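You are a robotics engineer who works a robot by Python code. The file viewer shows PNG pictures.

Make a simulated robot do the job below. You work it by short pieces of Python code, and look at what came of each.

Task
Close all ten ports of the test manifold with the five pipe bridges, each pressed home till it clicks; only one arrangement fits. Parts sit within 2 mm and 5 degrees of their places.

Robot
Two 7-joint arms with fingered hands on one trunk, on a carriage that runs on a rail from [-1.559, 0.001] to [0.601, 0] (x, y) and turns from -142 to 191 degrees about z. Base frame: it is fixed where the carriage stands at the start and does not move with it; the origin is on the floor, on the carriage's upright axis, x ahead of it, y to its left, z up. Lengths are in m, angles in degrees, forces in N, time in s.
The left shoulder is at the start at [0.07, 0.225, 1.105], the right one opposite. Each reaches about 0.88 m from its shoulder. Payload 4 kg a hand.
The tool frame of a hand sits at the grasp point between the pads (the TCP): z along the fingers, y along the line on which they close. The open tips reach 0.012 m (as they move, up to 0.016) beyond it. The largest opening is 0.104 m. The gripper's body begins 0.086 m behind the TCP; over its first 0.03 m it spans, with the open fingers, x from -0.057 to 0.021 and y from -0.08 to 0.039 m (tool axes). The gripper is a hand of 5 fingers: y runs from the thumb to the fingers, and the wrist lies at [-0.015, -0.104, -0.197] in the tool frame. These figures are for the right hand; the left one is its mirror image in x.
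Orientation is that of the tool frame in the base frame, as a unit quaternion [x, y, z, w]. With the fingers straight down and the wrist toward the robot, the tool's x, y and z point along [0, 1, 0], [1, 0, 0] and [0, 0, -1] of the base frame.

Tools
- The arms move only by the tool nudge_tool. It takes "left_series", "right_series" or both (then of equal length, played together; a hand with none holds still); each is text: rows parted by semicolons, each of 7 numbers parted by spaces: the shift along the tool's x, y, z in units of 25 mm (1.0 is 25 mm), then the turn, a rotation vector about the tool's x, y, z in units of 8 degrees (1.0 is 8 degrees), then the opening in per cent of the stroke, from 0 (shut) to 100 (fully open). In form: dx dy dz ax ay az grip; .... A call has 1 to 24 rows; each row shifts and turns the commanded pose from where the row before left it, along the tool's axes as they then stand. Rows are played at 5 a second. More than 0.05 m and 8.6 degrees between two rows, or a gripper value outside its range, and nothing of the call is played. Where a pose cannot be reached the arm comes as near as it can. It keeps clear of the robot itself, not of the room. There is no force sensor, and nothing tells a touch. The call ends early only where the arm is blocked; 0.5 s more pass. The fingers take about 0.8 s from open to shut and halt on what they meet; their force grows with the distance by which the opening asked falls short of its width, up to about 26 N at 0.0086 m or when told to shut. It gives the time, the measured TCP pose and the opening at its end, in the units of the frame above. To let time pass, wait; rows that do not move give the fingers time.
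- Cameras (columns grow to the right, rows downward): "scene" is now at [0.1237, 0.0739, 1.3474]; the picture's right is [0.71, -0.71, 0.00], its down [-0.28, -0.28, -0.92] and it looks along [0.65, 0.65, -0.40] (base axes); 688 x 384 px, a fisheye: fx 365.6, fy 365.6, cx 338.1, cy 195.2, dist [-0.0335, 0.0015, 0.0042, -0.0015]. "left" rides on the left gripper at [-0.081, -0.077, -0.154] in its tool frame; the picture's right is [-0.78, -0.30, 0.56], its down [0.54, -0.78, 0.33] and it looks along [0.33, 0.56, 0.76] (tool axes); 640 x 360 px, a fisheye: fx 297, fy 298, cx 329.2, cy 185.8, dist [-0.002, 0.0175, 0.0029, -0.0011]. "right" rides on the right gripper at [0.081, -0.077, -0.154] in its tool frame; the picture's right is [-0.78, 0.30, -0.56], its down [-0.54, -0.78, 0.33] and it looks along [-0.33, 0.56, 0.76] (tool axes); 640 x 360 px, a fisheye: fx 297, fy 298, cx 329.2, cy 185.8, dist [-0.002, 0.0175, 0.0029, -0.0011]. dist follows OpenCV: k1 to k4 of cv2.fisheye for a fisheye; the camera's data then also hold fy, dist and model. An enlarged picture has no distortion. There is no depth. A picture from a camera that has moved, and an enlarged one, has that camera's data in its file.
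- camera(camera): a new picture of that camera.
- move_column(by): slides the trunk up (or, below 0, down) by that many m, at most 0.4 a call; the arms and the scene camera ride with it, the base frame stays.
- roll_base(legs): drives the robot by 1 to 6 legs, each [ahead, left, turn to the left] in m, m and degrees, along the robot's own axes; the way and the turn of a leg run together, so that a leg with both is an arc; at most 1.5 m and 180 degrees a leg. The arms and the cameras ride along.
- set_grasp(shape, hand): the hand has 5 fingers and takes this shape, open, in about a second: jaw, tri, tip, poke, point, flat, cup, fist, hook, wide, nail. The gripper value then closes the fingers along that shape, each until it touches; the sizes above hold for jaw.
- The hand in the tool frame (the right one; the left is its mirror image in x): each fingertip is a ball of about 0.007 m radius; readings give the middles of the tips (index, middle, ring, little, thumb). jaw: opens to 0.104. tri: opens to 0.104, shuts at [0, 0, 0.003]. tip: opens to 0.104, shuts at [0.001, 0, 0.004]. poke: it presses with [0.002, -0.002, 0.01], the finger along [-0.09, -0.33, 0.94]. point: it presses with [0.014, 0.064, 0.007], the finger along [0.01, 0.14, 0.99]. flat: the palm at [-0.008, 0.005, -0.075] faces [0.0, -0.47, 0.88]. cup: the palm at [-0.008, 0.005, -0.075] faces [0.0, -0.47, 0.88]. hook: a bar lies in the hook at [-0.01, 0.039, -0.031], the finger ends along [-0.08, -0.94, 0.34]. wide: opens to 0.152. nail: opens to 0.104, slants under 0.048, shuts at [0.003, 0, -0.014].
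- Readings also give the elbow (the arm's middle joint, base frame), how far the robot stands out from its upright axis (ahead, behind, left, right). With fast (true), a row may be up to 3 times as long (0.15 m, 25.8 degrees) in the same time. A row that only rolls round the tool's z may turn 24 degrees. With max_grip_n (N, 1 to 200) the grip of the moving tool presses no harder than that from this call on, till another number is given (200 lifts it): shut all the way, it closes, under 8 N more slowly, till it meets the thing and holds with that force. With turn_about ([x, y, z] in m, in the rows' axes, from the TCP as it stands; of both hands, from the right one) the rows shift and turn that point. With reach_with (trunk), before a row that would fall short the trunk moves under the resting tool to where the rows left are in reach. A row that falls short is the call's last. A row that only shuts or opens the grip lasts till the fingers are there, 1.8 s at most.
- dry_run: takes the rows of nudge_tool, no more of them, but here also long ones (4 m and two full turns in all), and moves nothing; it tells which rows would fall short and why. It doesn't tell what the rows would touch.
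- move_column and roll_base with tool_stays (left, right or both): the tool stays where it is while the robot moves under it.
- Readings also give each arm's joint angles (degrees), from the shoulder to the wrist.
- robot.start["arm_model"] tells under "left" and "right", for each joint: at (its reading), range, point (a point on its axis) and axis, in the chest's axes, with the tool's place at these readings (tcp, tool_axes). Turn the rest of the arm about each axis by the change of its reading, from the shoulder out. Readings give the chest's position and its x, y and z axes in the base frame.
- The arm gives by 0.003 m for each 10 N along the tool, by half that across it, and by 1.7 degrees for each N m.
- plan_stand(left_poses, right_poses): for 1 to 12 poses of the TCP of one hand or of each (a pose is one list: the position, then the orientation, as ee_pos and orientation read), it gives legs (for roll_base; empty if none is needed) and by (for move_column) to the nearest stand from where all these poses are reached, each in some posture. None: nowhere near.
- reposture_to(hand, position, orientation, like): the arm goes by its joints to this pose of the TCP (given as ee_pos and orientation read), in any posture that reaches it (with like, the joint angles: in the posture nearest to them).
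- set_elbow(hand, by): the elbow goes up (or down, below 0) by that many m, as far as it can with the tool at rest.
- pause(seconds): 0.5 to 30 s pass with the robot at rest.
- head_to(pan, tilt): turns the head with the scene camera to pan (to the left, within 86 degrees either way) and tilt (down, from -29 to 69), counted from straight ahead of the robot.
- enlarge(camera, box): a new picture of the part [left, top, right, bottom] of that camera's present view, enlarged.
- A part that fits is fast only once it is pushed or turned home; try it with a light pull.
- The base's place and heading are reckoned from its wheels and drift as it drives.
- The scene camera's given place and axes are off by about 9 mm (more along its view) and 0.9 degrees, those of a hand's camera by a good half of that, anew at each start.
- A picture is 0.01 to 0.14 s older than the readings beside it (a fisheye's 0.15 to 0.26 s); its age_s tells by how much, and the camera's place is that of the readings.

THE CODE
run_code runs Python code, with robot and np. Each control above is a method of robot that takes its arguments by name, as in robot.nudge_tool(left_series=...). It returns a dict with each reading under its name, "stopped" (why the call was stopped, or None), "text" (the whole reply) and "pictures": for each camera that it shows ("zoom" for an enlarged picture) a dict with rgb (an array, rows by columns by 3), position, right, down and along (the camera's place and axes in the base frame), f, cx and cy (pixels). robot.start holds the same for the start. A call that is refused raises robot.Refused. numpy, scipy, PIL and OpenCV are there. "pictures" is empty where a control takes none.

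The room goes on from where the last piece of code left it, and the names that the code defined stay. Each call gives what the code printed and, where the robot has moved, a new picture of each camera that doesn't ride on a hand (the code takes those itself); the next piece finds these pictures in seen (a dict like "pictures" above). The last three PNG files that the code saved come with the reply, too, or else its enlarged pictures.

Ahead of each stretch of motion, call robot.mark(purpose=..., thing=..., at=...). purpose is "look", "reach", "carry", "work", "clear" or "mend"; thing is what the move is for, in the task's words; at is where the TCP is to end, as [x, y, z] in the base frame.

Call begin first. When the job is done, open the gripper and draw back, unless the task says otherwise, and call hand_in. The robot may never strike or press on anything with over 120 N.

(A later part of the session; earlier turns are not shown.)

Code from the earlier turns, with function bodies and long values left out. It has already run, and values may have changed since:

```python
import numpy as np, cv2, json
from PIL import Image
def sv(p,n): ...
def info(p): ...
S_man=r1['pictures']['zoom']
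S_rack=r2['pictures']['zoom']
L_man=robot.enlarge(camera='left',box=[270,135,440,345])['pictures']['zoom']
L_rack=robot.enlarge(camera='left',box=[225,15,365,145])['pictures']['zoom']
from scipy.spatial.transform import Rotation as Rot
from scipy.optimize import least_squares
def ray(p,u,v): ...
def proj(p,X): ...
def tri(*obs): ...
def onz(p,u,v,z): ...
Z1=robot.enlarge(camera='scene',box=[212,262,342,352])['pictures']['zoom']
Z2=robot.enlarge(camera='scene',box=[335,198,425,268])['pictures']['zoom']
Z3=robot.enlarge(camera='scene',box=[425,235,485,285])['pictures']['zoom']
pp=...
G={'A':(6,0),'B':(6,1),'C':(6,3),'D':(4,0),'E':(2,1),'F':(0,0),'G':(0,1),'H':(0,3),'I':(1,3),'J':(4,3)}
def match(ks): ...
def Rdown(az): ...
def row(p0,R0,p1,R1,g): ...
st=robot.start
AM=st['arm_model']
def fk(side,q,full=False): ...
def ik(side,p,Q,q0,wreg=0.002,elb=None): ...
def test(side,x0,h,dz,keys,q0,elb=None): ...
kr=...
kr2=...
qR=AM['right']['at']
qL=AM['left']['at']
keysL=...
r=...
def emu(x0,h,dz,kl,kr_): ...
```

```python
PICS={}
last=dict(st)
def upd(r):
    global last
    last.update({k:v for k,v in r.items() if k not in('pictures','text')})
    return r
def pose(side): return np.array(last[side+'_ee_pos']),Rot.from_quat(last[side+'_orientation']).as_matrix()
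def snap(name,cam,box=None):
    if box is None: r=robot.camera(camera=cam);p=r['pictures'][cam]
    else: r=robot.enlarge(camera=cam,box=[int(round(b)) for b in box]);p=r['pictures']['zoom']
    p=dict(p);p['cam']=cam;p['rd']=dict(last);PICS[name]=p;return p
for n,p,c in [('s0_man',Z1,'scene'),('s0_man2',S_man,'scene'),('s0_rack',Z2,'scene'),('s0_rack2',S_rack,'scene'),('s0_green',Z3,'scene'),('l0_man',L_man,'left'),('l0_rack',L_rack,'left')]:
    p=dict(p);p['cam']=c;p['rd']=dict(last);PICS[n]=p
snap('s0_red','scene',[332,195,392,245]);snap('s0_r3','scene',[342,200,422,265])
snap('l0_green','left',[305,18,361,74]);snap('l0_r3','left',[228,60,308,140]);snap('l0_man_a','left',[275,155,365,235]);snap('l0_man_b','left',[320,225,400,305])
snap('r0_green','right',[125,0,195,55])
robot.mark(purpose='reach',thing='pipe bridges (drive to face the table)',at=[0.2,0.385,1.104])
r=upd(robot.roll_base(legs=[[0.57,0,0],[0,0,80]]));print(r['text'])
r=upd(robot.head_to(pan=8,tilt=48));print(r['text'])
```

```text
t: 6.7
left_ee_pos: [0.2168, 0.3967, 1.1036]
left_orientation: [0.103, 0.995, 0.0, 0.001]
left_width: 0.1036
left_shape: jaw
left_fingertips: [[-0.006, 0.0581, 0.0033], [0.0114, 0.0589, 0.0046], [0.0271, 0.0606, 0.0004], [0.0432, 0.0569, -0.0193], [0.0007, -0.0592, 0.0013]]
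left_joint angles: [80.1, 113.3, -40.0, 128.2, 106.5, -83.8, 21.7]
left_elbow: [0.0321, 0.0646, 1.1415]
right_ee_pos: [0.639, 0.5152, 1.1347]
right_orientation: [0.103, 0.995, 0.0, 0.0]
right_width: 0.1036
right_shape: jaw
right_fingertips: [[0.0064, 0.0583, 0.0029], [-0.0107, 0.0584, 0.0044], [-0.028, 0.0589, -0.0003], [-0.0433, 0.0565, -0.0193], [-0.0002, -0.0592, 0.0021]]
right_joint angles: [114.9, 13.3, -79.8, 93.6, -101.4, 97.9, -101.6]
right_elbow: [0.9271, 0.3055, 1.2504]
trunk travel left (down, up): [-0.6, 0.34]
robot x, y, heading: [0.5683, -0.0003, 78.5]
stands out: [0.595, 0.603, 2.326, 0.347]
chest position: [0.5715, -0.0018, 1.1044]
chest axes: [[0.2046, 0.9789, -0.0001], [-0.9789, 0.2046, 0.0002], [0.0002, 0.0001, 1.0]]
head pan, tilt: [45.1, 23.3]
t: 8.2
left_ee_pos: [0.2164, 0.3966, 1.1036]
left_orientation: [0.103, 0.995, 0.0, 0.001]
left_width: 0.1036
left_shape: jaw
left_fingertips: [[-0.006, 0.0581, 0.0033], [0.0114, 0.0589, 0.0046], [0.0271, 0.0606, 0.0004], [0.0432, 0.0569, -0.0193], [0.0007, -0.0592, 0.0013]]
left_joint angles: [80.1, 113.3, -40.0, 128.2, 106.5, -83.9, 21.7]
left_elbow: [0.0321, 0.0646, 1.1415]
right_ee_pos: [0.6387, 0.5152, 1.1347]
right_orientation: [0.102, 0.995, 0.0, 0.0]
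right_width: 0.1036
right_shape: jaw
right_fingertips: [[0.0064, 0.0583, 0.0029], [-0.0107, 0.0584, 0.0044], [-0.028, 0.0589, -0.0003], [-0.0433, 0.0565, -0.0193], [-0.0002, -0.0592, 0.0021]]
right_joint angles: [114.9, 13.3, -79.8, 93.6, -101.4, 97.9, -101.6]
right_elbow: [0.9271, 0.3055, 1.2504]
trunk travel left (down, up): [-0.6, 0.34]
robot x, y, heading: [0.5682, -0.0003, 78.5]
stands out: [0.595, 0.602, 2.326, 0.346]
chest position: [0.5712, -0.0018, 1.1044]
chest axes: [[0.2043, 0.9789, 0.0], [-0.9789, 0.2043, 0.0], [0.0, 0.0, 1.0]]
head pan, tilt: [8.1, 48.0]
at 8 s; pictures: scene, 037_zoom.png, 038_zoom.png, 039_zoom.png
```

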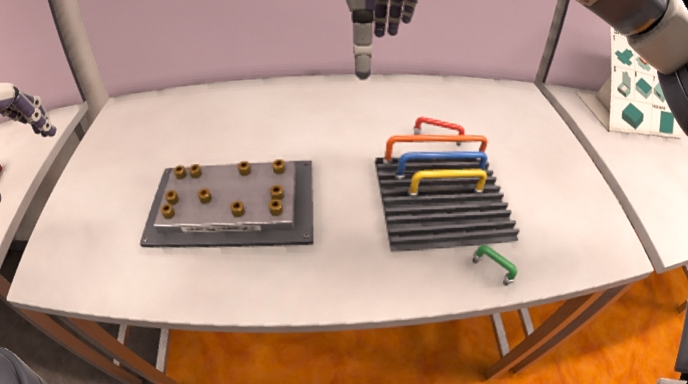

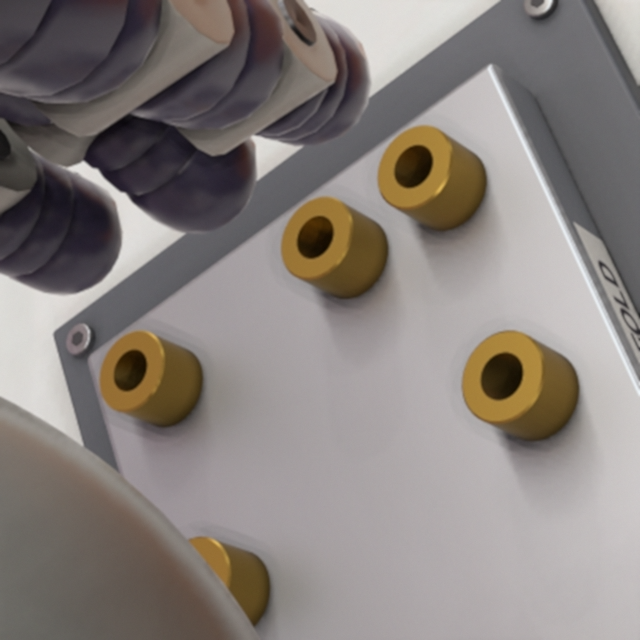

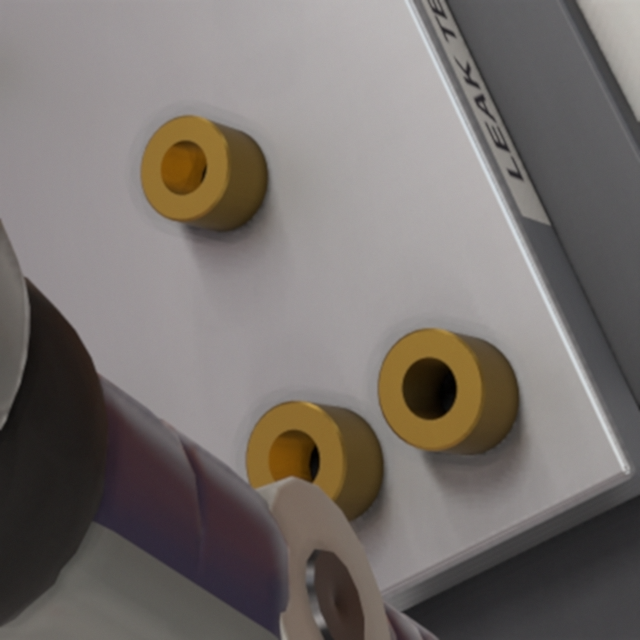

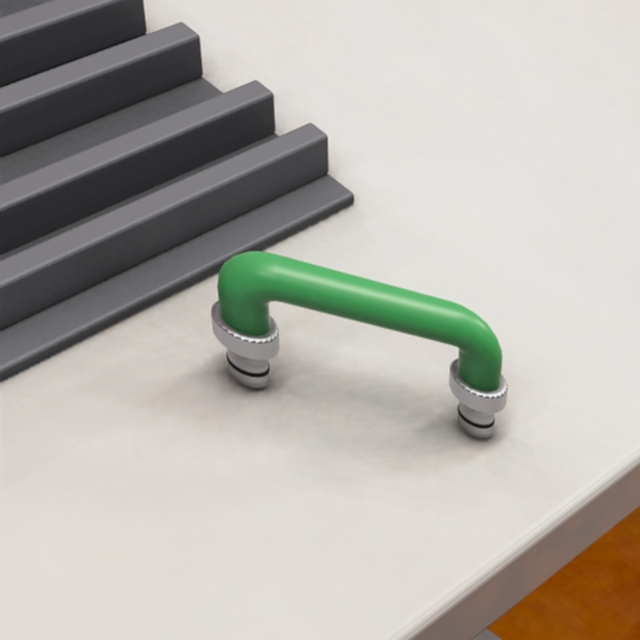

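```python
snap('s1_full','scene')
sv(snap('s1_man','scene',[135,130,320,270]),'a.png')
snap('s1_manL','scene',[150,150,230,230]);snap('s1_manR','scene',[222,148,302,228])
sv(snap('s1_rack','scene',[375,100,500,225]),'b.png')
snap('s1_red','scene',[408,100,472,164]);snap('s1_green','scene',[463,232,527,296])
snap('l1_full','left');snap('r1_full','right')
im=np.vstack([PICS['l1_full']['rgb'],PICS['r1_full']['rgb']]);Image.fromarray(im).save('c.png')
for n in ['s1_full','l1_full','r1_full']: print(info({k:v for k,v in PICS[n].items() if k!='rd'}))
```

```text
{'position': [0.5865, 0.1359, 1.3053], 'right': [0.9979, -0.0644, 0.0], 'down': [-0.0479, -0.742, -0.6687], 'along': [0.043, 0.6673, -0.7435], 'f': 365.6, 'cx': 338.1, 'cy': 195.2, 'fy': 365.6, 'dist': [-0.0335, 0.0015, 0.0042, -0.0015], 'model': 'fisheye', 'age_s': 0.232, 'cam': 'scene'}
{'position': [0.2798, 0.3043, 1.2585], 'right': [0.6993, -0.4485, -0.5567], 'down': [-0.6825, -0.6505, -0.3332], 'along': [-0.2127, 0.613, -0.7609], 'f': 297.0, 'cx': 329.2, 'cy': 185.8, 'fy': 298.0, 'dist': [-0.002, 0.0175, 0.0029, -0.0011], 'model': 'fisheye', 'age_s': 0.248, 'cam': 'left'}
{'position': [0.5432, 0.4562, 1.2876], 'right': [0.8215, 0.1321, 0.5548], 'down': [0.3643, -0.8701, -0.3322], 'along': [0.4389, 0.4749, -0.7628], 'f': 297.0, 'cx': 329.2, 'cy': 185.8, 'fy': 298.0, 'dist': [-0.002, 0.0175, 0.0029, -0.0011], 'model': 'fisheye', 'age_s': 0.18, 'cam': 'right'}
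at 8 s; pictures: a.png, b.png, c.png
```

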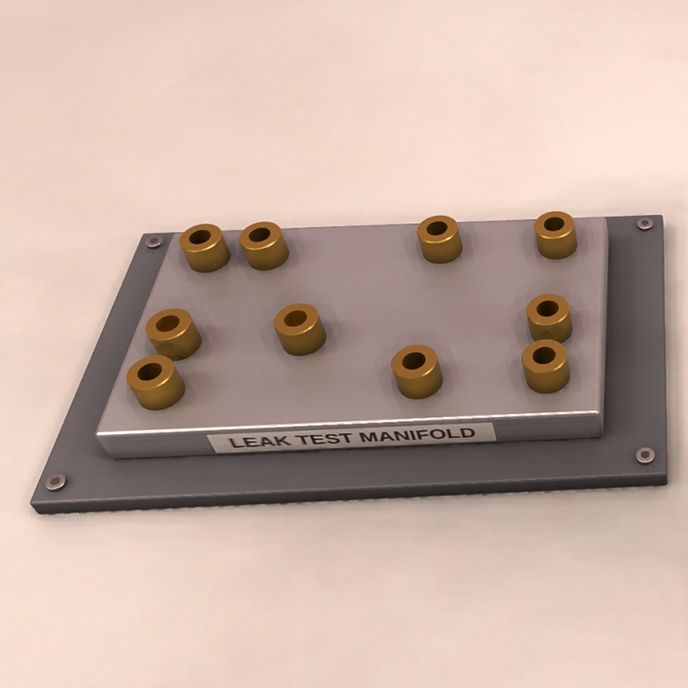

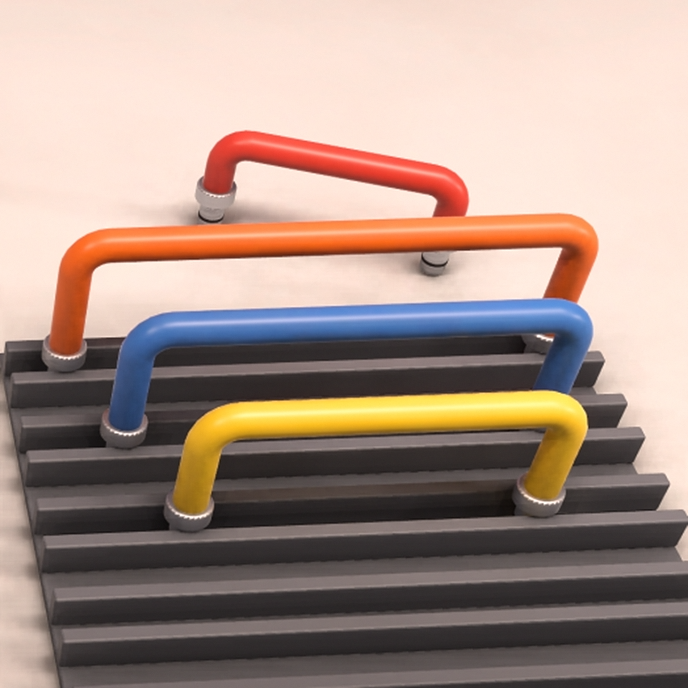

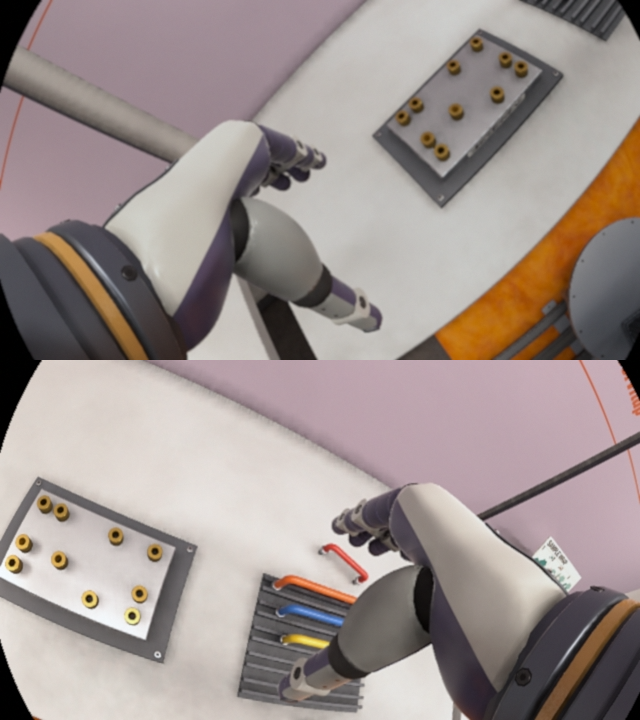

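```python
sv(snap('l1_man','left',[372,25,567,220]),'a.png')
sv(snap('r1_man','right',[0,115,200,305]),'b.png')
sv(snap('r1_rack','right',[235,175,385,345]),'c.png')
snap('r1_red','right',[312,172,376,236])
print(sorted(PICS))
```

```text
['l0_green', 'l0_man', 'l0_man_a', 'l0_man_b', 'l0_r3', 'l0_rack', 'l1_full', 'l1_man', 'r0_green', 'r1_full', 'r1_man', 'r1_rack', 'r1_red', 's0_green', 's0_man', 's0_man2', 's0_r3', 's0_rack', 's0_rack2', 's0_red', 's1_full', 's1_green', 's1_man', 's1_manL', 's1_manR', 's1_rack', 's1_red']
at 8 s; pictures: a.png, b.png, c.png
```

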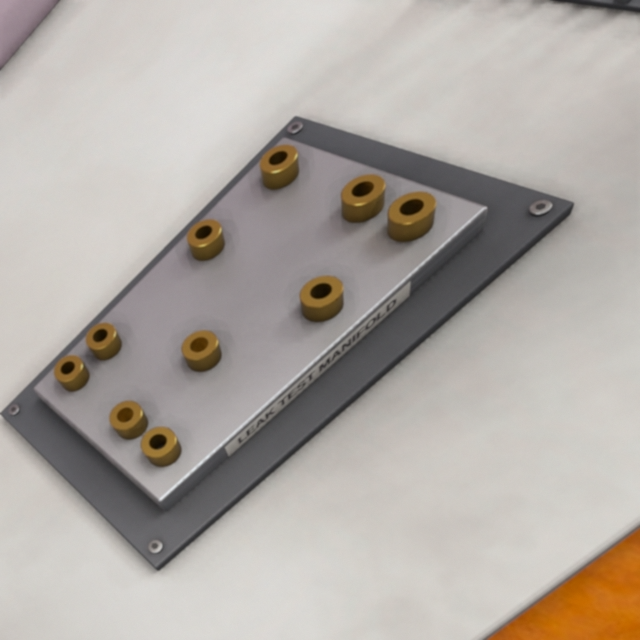

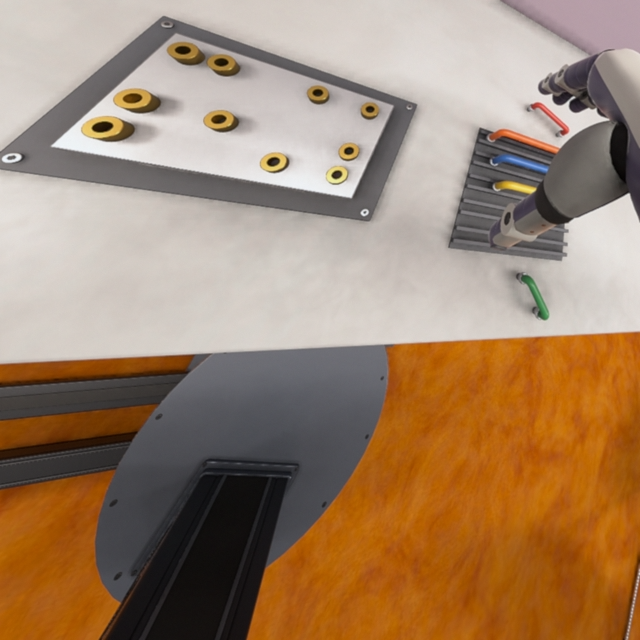

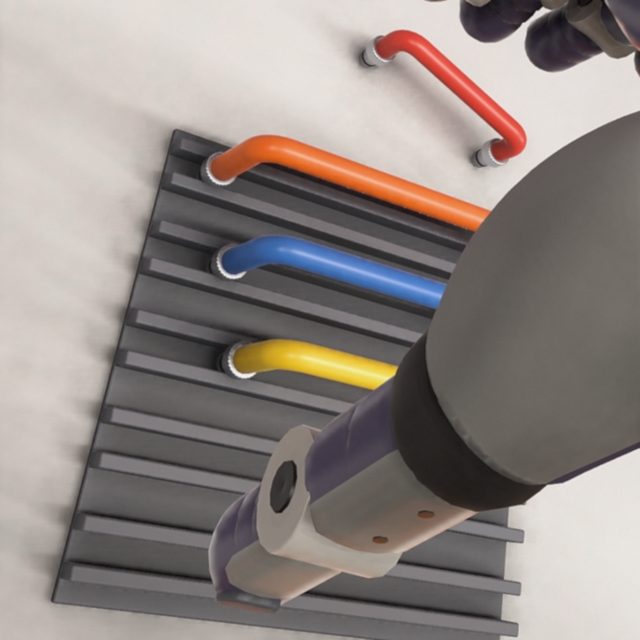

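```python
from scipy.ndimage import map_coordinates, gaussian_filter
snap('r1_manR','right',[80,160,170,270]);snap('r1_manL','right',[0,130,90,220])
snap('l1_manL','left',[390,90,470,170]);snap('l1_manR','left',[440,30,535,110])
def camM(p):
    M=np.array([p['right'],p['down'],p['along']],float).T
    u,s,vt=np.linalg.svd(M);return u@vt
def withpose(p,o,M):
    q=dict(p);q['position']=o;q['right'],q['down'],q['along']=M[:,0],M[:,1],M[:,2];return q
def projN(p,X):
    M=np.array([p['right'],p['down'],p['along']]).T
    c=(np.atleast_2d(X)-p['position'])@M
    if p.get('model')=='fisheye':
        r=np.hypot(c[:,0],c[:,1]); th=np.arctan2(r,c[:,2]); k=p['dist']
        td=th*(1+k[0]*th**2+k[1]*th**4+k[2]*th**6+k[3]*th**8)
        return np.stack([p['cx']+p['f']*td*c[:,0]/r,p['cy']+p['fy']*td*c[:,1]/r],1)
    return np.stack([p['cx']+p['f']*c[:,0]/c[:,2],p['cy']+p['f']*c[:,1]/c[:,2]],1)
def samp(img,uv):
    if img.ndim==2: return map_coordinates(img,[uv[...,1],uv[...,0]],order=1,mode='nearest')
    return np.stack([map_coordinates(img[...,i],[uv[...,1],uv[...,0]],order=1,mode='nearest') for i in range(img.shape[2])],-1)
def rectify(p,c,half,res):
    g=np.arange(-half,half+1e-9,res);xx,yy=np.meshgrid(g,-g)
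    X=np.stack([c[0]+xx,c[1]+yy,np.full_like(xx,c[2])],-1).reshape(-1,3)
    return samp(p['rgb'].astype(float),projN(p,X).reshape(len(g),len(g),2))
# manual seeds (hole centres)
seeds={'s0_man':pp,
's1_man':{'A':(543,356),'B':(548,308),'C':(555,223),'D':(414,361),'E':(296,319),'F':(149,371),'G':(167,324),'H':(201,236),'I':(260,235),'J':(437,228)},
'l1_man':{'A':(412,206),'B':(363,187),'C':(279,157),'D':(321,290),'E':(199,343),'F':(158,441),'G':(124,414),'H':(68,368),'I':(100,335),'J':(204,232)},
'l0_man':{k.upper():v for k,v in {'a':(247,110),'b':(209,138),'c':(138,188),'d':(281,190),'e':(274,312),'f':(366,393)}.items()},
'r1_man':{'A':(336,174),'B':(348,151),'C':(368,109),'D':(273,161),'E':(218,120),'F':(102,127),'G':(131,98),'H':(182,51),'I':(220,62),'J':(317,93)}}
tiles=[]
for n in seeds:
    rowt=[]
    for k in 'ABCDEFGHIJ':
        if k in seeds[n]:
            c=onz(PICS[n],*seeds[n][k],0.9);rowt.append(rectify(PICS[n],c,0.015,0.00025))
        else: rowt.append(np.zeros((121,121,3)))
    tiles.append(np.hstack(rowt))
    print(n,np.array([onz(PICS[n],*seeds[n][k],0.9)[:2] for k in 'ACF']).ravel())
Image.fromarray(np.vstack(tiles).astype(np.uint8)).save('a.png')
```

```text
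s0_man [0.507  0.4868 0.5073 0.5757 0.3305 0.488 ]
s1_man [0.5163 0.487  0.5178 0.576  0.3388 0.4895]
l1_man [0.5174 0.5037 0.5176 0.594  0.3375 0.5014]
l0_man [0.5143 0.4882 0.5133 0.5765 0.3367 0.4856]
r1_man [0.5087 0.4935 0.5075 0.5812 0.3328 0.4926]
at 8 s; pictures: a.png
```

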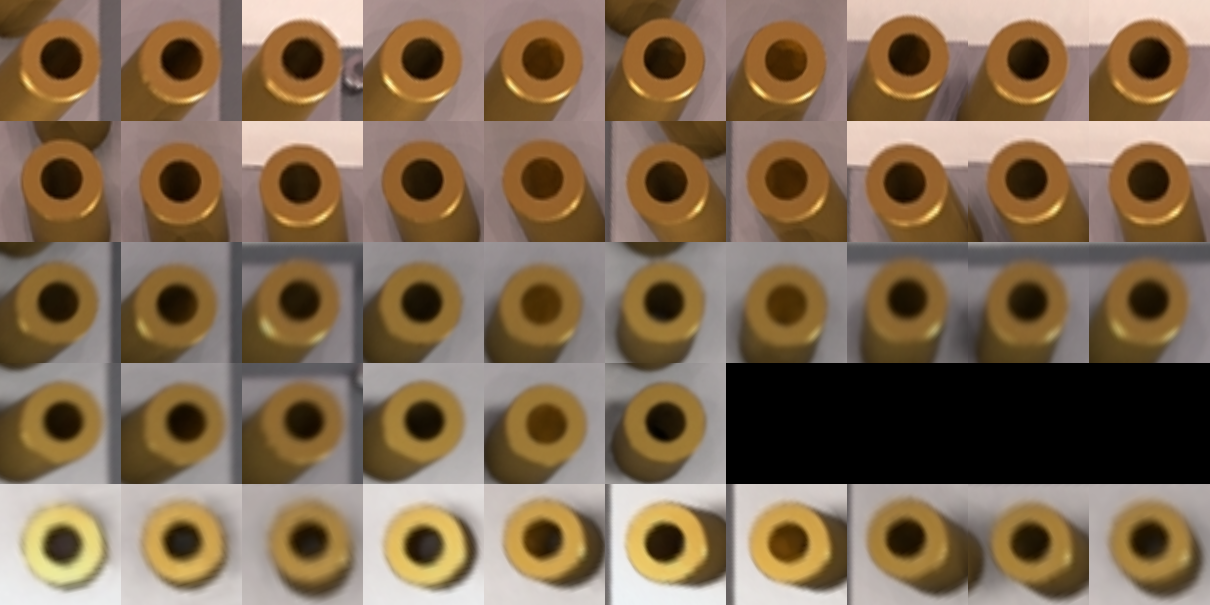

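```python
def fit_hole(p,c,r0=0.0052,search=0.0015):
    img=p['rgb'].astype(float);img=gaussian_filter(img[...,0]+img[...,1],0.7);c=np.array(c,float)
    a=np.linspace(0,2*np.pi,48,endpoint=False);d=np.stack([np.cos(a),np.sin(a),0*a],1)
    for it in range(3):
        rr=r0+np.linspace(-search,search,61)
        X=c+d[:,None,:]*rr[None,:,None]
        uv=projN(p,X.reshape(-1,3)).reshape(48,61,2)
        v=gaussian_filter(samp(img,uv),(0,3));g=np.gradient(v,axis=1)
        w=np.clip(g-0.5*g.max(1,keepdims=True),0,None)+1e-9;re=(w*rr).sum(1)/w.sum(1)
        s=least_squares(lambda x:(x[0]*d[:,0]+x[1]*d[:,1]+x[2]-re)*1000,[0,0,r0],loss='soft_l1',f_scale=0.08)
        c[:2]+=s.x[:2]
    H,W=img.shape
    ok=uv.min()>0 and uv[...,0].max()<W and uv[...,1].max()<H and np.median(np.abs(s.fun))<0.15 and abs(s.x[2]-r0)<0.0007 and np.percentile(g.max(1),20)>0.5
    return c,s.x[2],float(np.median(np.abs(s.fun))),ok
OBS=[]  # (pic, port, u, v)
def add_ports(n,guess):
    p=PICS[n];out=[]
    for k,c in guess.items():
        c,r,e,ok=fit_hole(p,c)
        if ok: OBS.append((n,k,*projN(p,c)[0]));out.append('%s %.2f/%.2f'%(k,r*1000,e))
    print(n,out)
for n,others in [('s0_man',[]),('s1_man',['s1_manL','s1_manR']),('l1_man',['l1_manL','l1_manR']),('l0_man',['l0_man_a','l0_man_b']),('r1_man',['r1_manL','r1_manR'])]:
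    g={k:onz(PICS[n],*v,0.9) for k,v in seeds[n].items()}
    for m in [n]+others: add_ports(m,g)
```

```text
s0_man ['A 5.19/0.01', 'B 5.17/0.04', 'C 5.17/0.02', 'D 5.19/0.02', 'E 5.24/0.02', 'F 5.24/0.02', 'G 5.26/0.02', 'H 5.23/0.01', 'I 5.20/0.02', 'J 5.16/0.03']
s1_man ['A 5.16/0.02', 'B 5.16/0.02', 'C 5.13/0.03', 'D 5.17/0.02', 'E 5.20/0.01', 'F 5.19/0.03', 'G 5.20/0.03', 'H 5.15/0.03', 'I 5.16/0.02', 'J 5.15/0.02']
s1_manL ['E 5.28/0.02', 'F 5.27/0.02', 'G 5.28/0.02', 'H 5.24/0.03', 'I 5.25/0.03']
s1_manR ['A 5.24/0.02', 'B 5.23/0.02', 'C 5.22/0.02', 'D 5.25/0.02', 'J 5.24/0.02']
l1_man ['A 5.08/0.02', 'B 5.06/0.02', 'C 5.04/0.03', 'D 5.02/0.02', 'E 5.11/0.03', 'F 4.96/0.02', 'G 5.09/0.04', 'H 4.92/0.03', 'I 4.93/0.02', 'J 4.97/0.03']
l1_manL ['E 5.38/0.02', 'F 5.28/0.01', 'G 5.36/0.02', 'H 5.28/0.03', 'I 5.31/0.01']
l1_manR ['A 5.28/0.02', 'B 5.27/0.01', 'C 5.27/0.03', 'D 5.25/0.01', 'E 5.33/0.02', 'J 5.23/0.01']
l0_man ['A 4.89/0.02', 'B 4.88/0.02', 'C 4.88/0.03', 'D 4.91/0.02', 'E 5.05/0.05', 'F 4.97/0.02']
l0_man_a ['A 5.22/0.02', 'B 5.22/0.03', 'C 5.20/0.03', 'D 5.21/0.02']
l0_man_b ['E 5.28/0.02', 'F 5.19/0.01']
r1_man ['A 4.92/0.04', 'B 4.85/0.05', 'C 4.88/0.04', 'D 4.90/0.03', 'E 4.95/0.03', 'F 4.97/0.04', 'G 5.02/0.03', 'H 4.90/0.03', 'I 4.91/0.04', 'J 4.88/0.05']
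r1_manL ['E 5.19/0.01', 'F 5.18/0.02', 'G 5.21/0.02', 'H 5.16/0.02', 'I 5.16/0.02']
r1_manR ['A 5.23/0.01', 'B 5.22/0.01', 'C 5.22/0.01', 'D 5.23/0.01', 'J 5.22/0.01']
at 8 s; pictures: none, as the robot has not moved
```

```python
CAMS=['scene','left','right']
def grp(n): return n.split('_')[0]
def corr(p,mount,view=None,drift=None):
    M=camM(p);o=np.array(p['position'],float)
    o=o+M@mount[:3];M=M@Rot.from_rotvec(mount[3:]).as_matrix()
    if view is not None: o=o+view[:3];M=Rot.from_rotvec(view[3:]).as_matrix()@M
    if drift is not None:
        D=Rot.from_rotvec([0,0,drift[2]]).as_matrix();c=np.array([0.57,0,0]);o=D@(o-c)+c+[drift[0],drift[1],0];M=D@M
    return withpose(p,o,M)
def ports(m):
    c,s=np.cos(m[3]),np.sin(m[3])
    return {k:np.array([m[0]+m[4]*(c*(i-3)-s*(j-1.5)),m[1]+m[4]*(s*(i-3)+c*(j-1.5)),m[2]]) for k,(i,j) in G.items()}
CAL={}
def BA(pitch_sd=1e-6,verbose=True):
    gs=sorted({grp(o[0]) for o in OBS});names=sorted({o[0] for o in OBS})
    by={n:([o[1] for o in OBS if o[0]==n],np.array([o[2:] for o in OBS if o[0]==n])) for n in names}
    def un(x): return {c:x[6*i:6*i+6] for i,c in enumerate(CAMS)},x[18:21],x[21:26],{g:x[26+6*i:32+6*i] for i,g in enumerate(gs)}
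    def f(x,rep=False):
        mo,dr,m,vw=un(x);P=ports(m);r=[]
        for n in names:
            p=PICS[n];q=corr(p,mo[p['cam']],vw[grp(n)],dr if grp(n)[1:]=='0' else None)
            X=np.array([P[k] for k in by[n][0]]);d=(X-q['position'])@q['along']
            e=(projN(q,X)-by[n][1])*(d/p['f'])[:,None]*1000
            if rep: print(n,'rms mm %.3f'%np.sqrt((e**2).mean()),end='; ')
            r.append(e.ravel()/0.15)
        r.append(mo['scene']/np.array([.005,.005,.007,.009,.009,.009]))
        for c in CAMS[1:]: r.append(mo[c]/np.array([.003,.003,.004,.005,.005,.005]))
        r.append(dr/np.array([.008,.003,.015]));r.append([(m[4]-0.03)/pitch_sd])
        for g in gs: r.append(vw[g]/np.array([.0005]*3+[.0012]*3))
        return np.concatenate(r)
    x0=np.zeros(26+6*len(gs));x0[21:26]=[0.425,0.535,0.9,0,0.03]
    s=least_squares(f,x0,x_scale=0.001);mo,dr,m,vw=un(s.x)
    sd=np.sqrt(np.diag(np.linalg.inv(s.jac.T@s.jac)))
    CAL.update(mount=mo,drift=dr,man=m,view=vw,P=ports(m))
    if verbose:
        f(s.x,True);print()
        for i,c in enumerate(CAMS): print(c,mo[c][:3]*1000,np.degrees(mo[c][3:]),'sd',np.round(sd[6*i:6*i+3]*1000,1),np.round(np.degrees(sd[6*i+3:6*i+6]),2))
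        print('drift',dr,'man',m,np.degrees(m[3]),'sd',sd[21:26]*1000,'cost',s.cost)
        for g in gs: print(g,np.round(vw[g][:3]*1000,2),np.round(np.degrees(vw[g][3:]),2),end=' | ')
        print()
def cam(n):
    p=PICS[n];return corr(p,CAL['mount'][p['cam']],CAL['view'].get(grp(n)),CAL['drift'] if grp(n)[1:]=='0' else None)
BA(pitch_sd=0.002);BA()
```

```text
l0_man rms mm 0.059; l0_man_a rms mm 0.054; l0_man_b rms mm 0.058; l1_man rms mm 0.057; l1_manL rms mm 0.073; l1_manR rms mm 0.033; r1_man rms mm 0.164; r1_manL rms mm 0.123; r1_manR rms mm 0.189; s0_man rms mm 0.027; s1_man rms mm 0.057; s1_manL rms mm 0.041; s1_manR rms mm 0.080; 
scene [-4.5774  0.2547 -1.7266] [ 0.258  -0.0613 -0.442 ] sd [1.6 1.8 1.8] [0.07 0.14 0.11]
left [-2.1633  4.5989 -3.9978] [-0.5322  0.2137  0.769 ] sd [1.8 1.6 2.2] [0.11 0.09 0.13]
right [4.0005 2.1563 0.2368] [ 0.097  -0.3364  0.195 ] sd [1.9 2.1 2.1] [0.13 0.12 0.14]
drift [ 0.001  -0.0013 -0.0026] man [0.4208 0.5374 0.8976 0.001  0.0299] 0.05795986639687769 sd [1.6522 2.8497 3.3749 2.6831 0.2007] cost 44.63816542457797
l0 [0.02 0.17 0.46] [ 0.02 -0.02 -0.01] | l1 [ 0.05 -0.15 -0.42] [-0.06  0.01 -0.01] | r1 [ 0.11 -0.04  0.04] [0.   0.02 0.  ] | s0 [-0.01 -0.21 -0.17] [-0.03  0.04 -0.  ] | s1 [-0.17  0.22  0.1 ] [ 0.05 -0.01  0.01] | 
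l0_man rms mm 0.059; l0_man_a rms mm 0.055; l0_man_b rms mm 0.059; l1_man rms mm 0.057; l1_manL rms mm 0.073; l1_manR rms mm 0.034; r1_man rms mm 0.165; r1_manL rms mm 0.123; r1_manR rms mm 0.190; s0_man rms mm 0.024; s1_man rms mm 0.057; s1_manL rms mm 0.042; s1_manR rms mm 0.080; 
scene [-4.2741  0.2847 -1.8999] [ 0.2593 -0.0513 -0.4322] sd [1.5 1.8 1.7] [0.07 0.13 0.11]
left [-2.9262  4.8126 -3.2573] [-0.5233  0.2172  0.7775] sd [1.3 1.6 1.9] [0.11 0.09 0.13]
right [4.3629 1.2891 0.9977] [ 0.0956 -0.329   0.2081] sd [1.9 1.6 1.7] [0.13 0.12 0.14]
drift [-0.0007 -0.0014 -0.0027] man [0.4206 0.5391 0.8959 0.0008 0.03  ] 0.04465731240150177 sd [1.6212 1.3236 1.9614 2.6568 0.001 ] cost 44.84818894077096
l0 [0.06 0.16 0.44] [ 0.02 -0.02 -0.01] | l1 [ 0.01 -0.17 -0.4 ] [-0.06  0.02 -0.01] | r1 [ 0.12 -0.01  0.04] [0.   0.02 0.  ] | s0 [-0.06 -0.2  -0.12] [-0.02  0.04  0.  ] | s1 [-0.12  0.22  0.04] [ 0.05 -0.02  0.01] |
at 8 s; pictures: none, as the robot has not moved
```

```python
HUE={'red':(2,9),'orange':(19,8),'yellow':(45,10),'green':(125,35),'blue':(222,22)}
def cmask(p,col):
    key='mask_'+col
    hsv=cv2.cvtColor(p['rgb'].astype(np.float32)/255,cv2.COLOR_RGB2HSV)
    h0,w=HUE[col];dh=np.abs((hsv[...,0]-h0+180)%360-180)
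    smin={'red':0.5,'orange':0.55,'yellow':0.55,'green':0.25,'blue':0.3}[col]
    return ((dh<w)&(hsv[...,1]>smin)&(hsv[...,2]>0.15)).astype(float)
def centreline(L,Rb,hl,step=0.002):
    P=[];T=[]
    for x in np.linspace(-L/2+Rb,L/2-Rb,NS['top']): P.append([x,0,0]);T.append([1,0,0])
    for sg in (-1,1):
        for a in np.linspace(0,np.pi/2,10)[1:-1]:
            P.append([sg*(L/2-Rb+Rb*np.sin(a)),0,-Rb+Rb*np.cos(a)]);T.append([sg*np.cos(a),0,-np.sin(a)])
        for z in np.linspace(-Rb,-hl,NS['leg']): P.append([sg*L/2,0,z]);T.append([0,0,-1])
    return np.array(P,float),np.array(T,float)
NS={'top':40,'leg':10}
def sil(q,c,R,L,Rb,hl,r):
    P,T=centreline(L,Rb,hl);P=P@R.T+c;T=T@R.T
    v=P-q['position'];v/=np.linalg.norm(v,axis=1)[:,None]
    n=np.cross(T,v);s=np.linalg.norm(n,axis=1);n/=s[:,None]
    return np.vstack([P+r*n,P-r*n]),np.vstack([n,-n]),np.r_[s,s]
def find_edges(q,col,X,N,S,search):
    img=gaussian_filter(q['rgb'].astype(float),(0.7,0.7,0));m=cmask(q,col);H,W=m.shape
    u0=projN(q,X);u1=projN(q,X+N*0.001);d=u1-u0;ppm=np.linalg.norm(d,axis=1);d/=ppm[:,None]
    t=np.linspace(-search-1.2,search+1.2,int((2*search+2.4)/0.05)+1)
    uv=u0[:,None,:]+d[:,None,:]*(t[None,:,None]*ppm[:,None,None])
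    ms=samp(m,uv);c=samp(img,uv);out=[]
    for i in range(len(X)):
        if S[i]<0.45 or uv[i].min()<1 or uv[i,:,0].max()>W-2 or uv[i,:,1].max()>H-2: continue
        b=ms[i]>0.5;k=16
        cand=[j for j in np.where(b[:-1]&~b[1:])[0] if j>=k and j+k<len(t) and b[j-k:j].mean()>0.9 and b[j+1:j+k].mean()<0.1]
        if not cand: continue
        j=min(cand,key=lambda j:abs(t[j]))
        g=np.linalg.norm(np.gradient(gaussian_filter(c[i],(2,0)),axis=0),axis=1)
        hw=int(max(12,2.5/ppm[i]/0.05));a=max(j-hw,0);gg=g[a:j+hw+1];w=np.clip(gg-0.6*gg.max(),0,None)
        te=(w*t[a:j+hw+1]).sum()/w.sum()
        out.append((i,*(u0[i]+d[i]*te*ppm[i]),*d[i],ppm[i]))
    return np.array(out).reshape(-1,6)
def Rypr(yaw,pitch=0,roll=0): return Rot.from_euler('ZYX',[yaw,pitch,roll],degrees=True).as_matrix()
BR={}
def fit_bridge(col,names,b,free=('x','y','z','yaw'),searches=(4,2,1,0.6),show=None,verbose=True,cams=None):
    b=dict(b);qs=cams or [cam(n) for n in names]
    def S(q,b): return sil(q,np.array([b['x'],b['y'],b['z']]),Rypr(b['yaw'],b['pitch'],b['roll']),b['L'],b['Rb'],b['hl'],b['r'])
    sc=np.array([1 if k in('yaw','pitch','roll') else 0.001 for k in free])
    for se in searches:
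        E=[find_edges(q,col,*S(q,b),se) for q in qs];b0=dict(b)
        def f(x,rep=False):
            bb=dict(b0);bb.update({k:b0[k]+v for k,v in zip(free,x*sc)});r=[]
            for q,e in zip(qs,E):
                if len(e)==0: r.append(np.zeros(0));continue
                X=S(q,bb)[0][e[:,0].astype(int)];r.append(((projN(q,X)-e[:,1:3])*e[:,3:5]).sum(1)/e[:,5])
            return r if rep else np.concatenate(r+[x*0.02])
        s=least_squares(f,np.zeros(len(free)),loss='soft_l1' if se>1 else 'cauchy',f_scale=0.15)
        b.update({k:b0[k]+v for k,v in zip(free,s.x*sc)})
    if verbose:
        sd=np.sqrt(np.diag(np.linalg.inv(s.jac.T@s.jac)))*0.2
        print(col,' '.join('%s=%.2f(%.2f)'%(k,b[k]/c,d) for k,c,d in zip(free,sc,sd)),'|',' '.join('%s:%d/%.2f'%(n,len(r),np.median(np.abs(r)) if len(r) else 0) for n,r in zip(names,f(s.x,True))))
    if show:
        ims=[]
        for q,e in zip(qs,E):
            im=q['rgb'].copy()
            for u in projN(q,S(q,b)[0]): cv2.circle(im,tuple(np.round(u*16).astype(int)),20,(255,255,255),-1,cv2.LINE_AA,4)
            for u in e[:,1:3]: cv2.circle(im,tuple(np.round(u*16).astype(int)),14,(0,0,0),-1,cv2.LINE_AA,4)
            ims.append(cv2.resize(im,(640,640)))
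        while len(ims)%2: ims.append(ims[0]*0)
        Image.fromarray(np.vstack([np.hstack(ims[i:i+2]) for i in range(0,len(ims),2)])).save(show)
    return b
for nm,a,b_,c,d in [('green',('s0_green',346,297),('r0_green',360,305),('l0_rack',480,172),None),('red',('s0_rack',188,204),('s1_rack',340,164),('r1_rack',457,88),None)]:
    print(nm,tri(*[(cam(n),u,v) for n,u,v in (a,b_,c)]))
print('yellow',tri((cam('s0_rack'),470,326),(cam('s1_rack'),390,413),(cam('l0_rack'),268,385)))
print('blue',tri((cam('s0_rack'),385,277),(cam('s1_rack'),365,320),(cam('l0_rack'),211,428)))
print('orange',tri((cam('s0_rack'),297,228),(cam('s1_rack'),338,238)))
print('feet',tri((cam('s0_green'),244,392),(cam('r0_green'),250,381)),tri((cam('s0_green'),428,399),(cam('r0_green'),478,433)))
print('red feet',tri((cam('s0_rack'),87,320),(cam('s1_rack'),210,216)),tri((cam('s0_rack'),286,277),(cam('s1_rack'),433,268)))
```

```text
green (array([0.8298, 0.3772, 0.8888]), [1.6, 2.9, 2.5])
red (array([0.817 , 0.6882, 0.893 ]), [1.7, 1.9, 2.4])
yellow (array([0.7898, 0.5306, 0.9112]), [0.6, 0.2, 0.8])
blue (array([0.7919, 0.571 , 0.9148]), [0.6, 0.5, 0.9])
orange (array([0.7922, 0.6116, 0.9192]), [1.2, 1.2])
feet (array([0.8141, 0.4   , 0.8467]), [1.7, 1.7]) (array([0.8531, 0.3538, 0.8477]), [2.2, 2.2])
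red feet (array([0.7788, 0.708 , 0.8507]), [1.7, 1.7]) (array([0.862 , 0.6724, 0.8513]), [0.2, 0.2])
at 8 s; pictures: none, as the robot has not moved
```

```python
base=dict(pitch=0,roll=0,Rb=0.012,r=0.0065)
BR['green']=dict(base,x=0.832,y=0.377,z=0.887,yaw=-49.5,L=0.06,hl=0.016)
BR['red']=dict(base,x=0.82,y=0.689,z=0.889,yaw=-23,L=0.09,hl=0.016)
BR['yellow']=dict(base,x=0.791,y=0.531,z=0.911,yaw=0,L=0.12,hl=0.036)
BR['blue']=dict(base,x=0.791,y=0.571,z=0.911,yaw=0,L=0.15,hl=0.036)
BR['orange']=dict(base,x=0.791,y=0.611,z=0.911,yaw=0,L=0.18,hl=0.036)
V={'green':['s0_green','s1_green','l0_green','r0_green'],'red':['s0_red','s1_red','r1_red','l0_rack'],'yellow':['s0_r3','s1_rack','l0_r3','r1_rack']}
V['blue']=V['orange']=V['yellow']
for col,sh in [('green','a.png'),('red','b.png'),('yellow',None),('blue','c.png'),('orange',None)]:
    BR[col]=fit_bridge(col,V[col],BR[col],free=('x','y','z','yaw','L','Rb','r'),searches=(5,3,2,1.5,1.5),show=sh)
```

```text
green x=830.91(0.06) y=377.94(0.03) z=887.58(0.06) yaw=-48.90(0.08) L=60.15(0.06) Rb=8.48(0.13) r=5.81(0.01) | s0_green:152/0.27 s1_green:148/0.08 l0_green:139/0.06 r0_green:96/1.00
red x=820.39(0.08) y=690.08(0.07) z=891.46(0.06) yaw=-21.10(0.07) L=90.27(0.10) Rb=10.64(0.13) r=5.81(0.02) | s0_red:145/0.06 s1_red:149/0.22 r1_red:144/0.28 l0_rack:58/0.23
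yellow x=790.63(0.05) y=529.29(0.03) z=911.98(0.05) yaw=0.02(0.03) L=119.99(0.10) Rb=11.19(0.18) r=5.90(0.01) | s0_r3:133/0.11 s1_rack:149/0.10 l0_r3:131/0.11 r1_rack:51/0.08
blue x=790.68(0.05) y=569.37(0.04) z=916.04(0.05) yaw=0.02(0.02) L=149.77(0.11) Rb=11.51(0.17) r=5.81(0.01) | s0_r3:142/0.10 s1_rack:151/0.12 l0_r3:137/0.09 r1_rack:78/0.18
orange x=790.84(0.08) y=609.62(0.07) z=913.24(0.10) yaw=-0.08(0.04) L=179.58(0.14) Rb=3.47(0.29) r=5.82(0.03) | s0_r3:94/0.28 s1_rack:94/0.17 l0_r3:25/0.14 r1_rack:64/0.55
at 8 s; pictures: a.png, b.png, c.png
```

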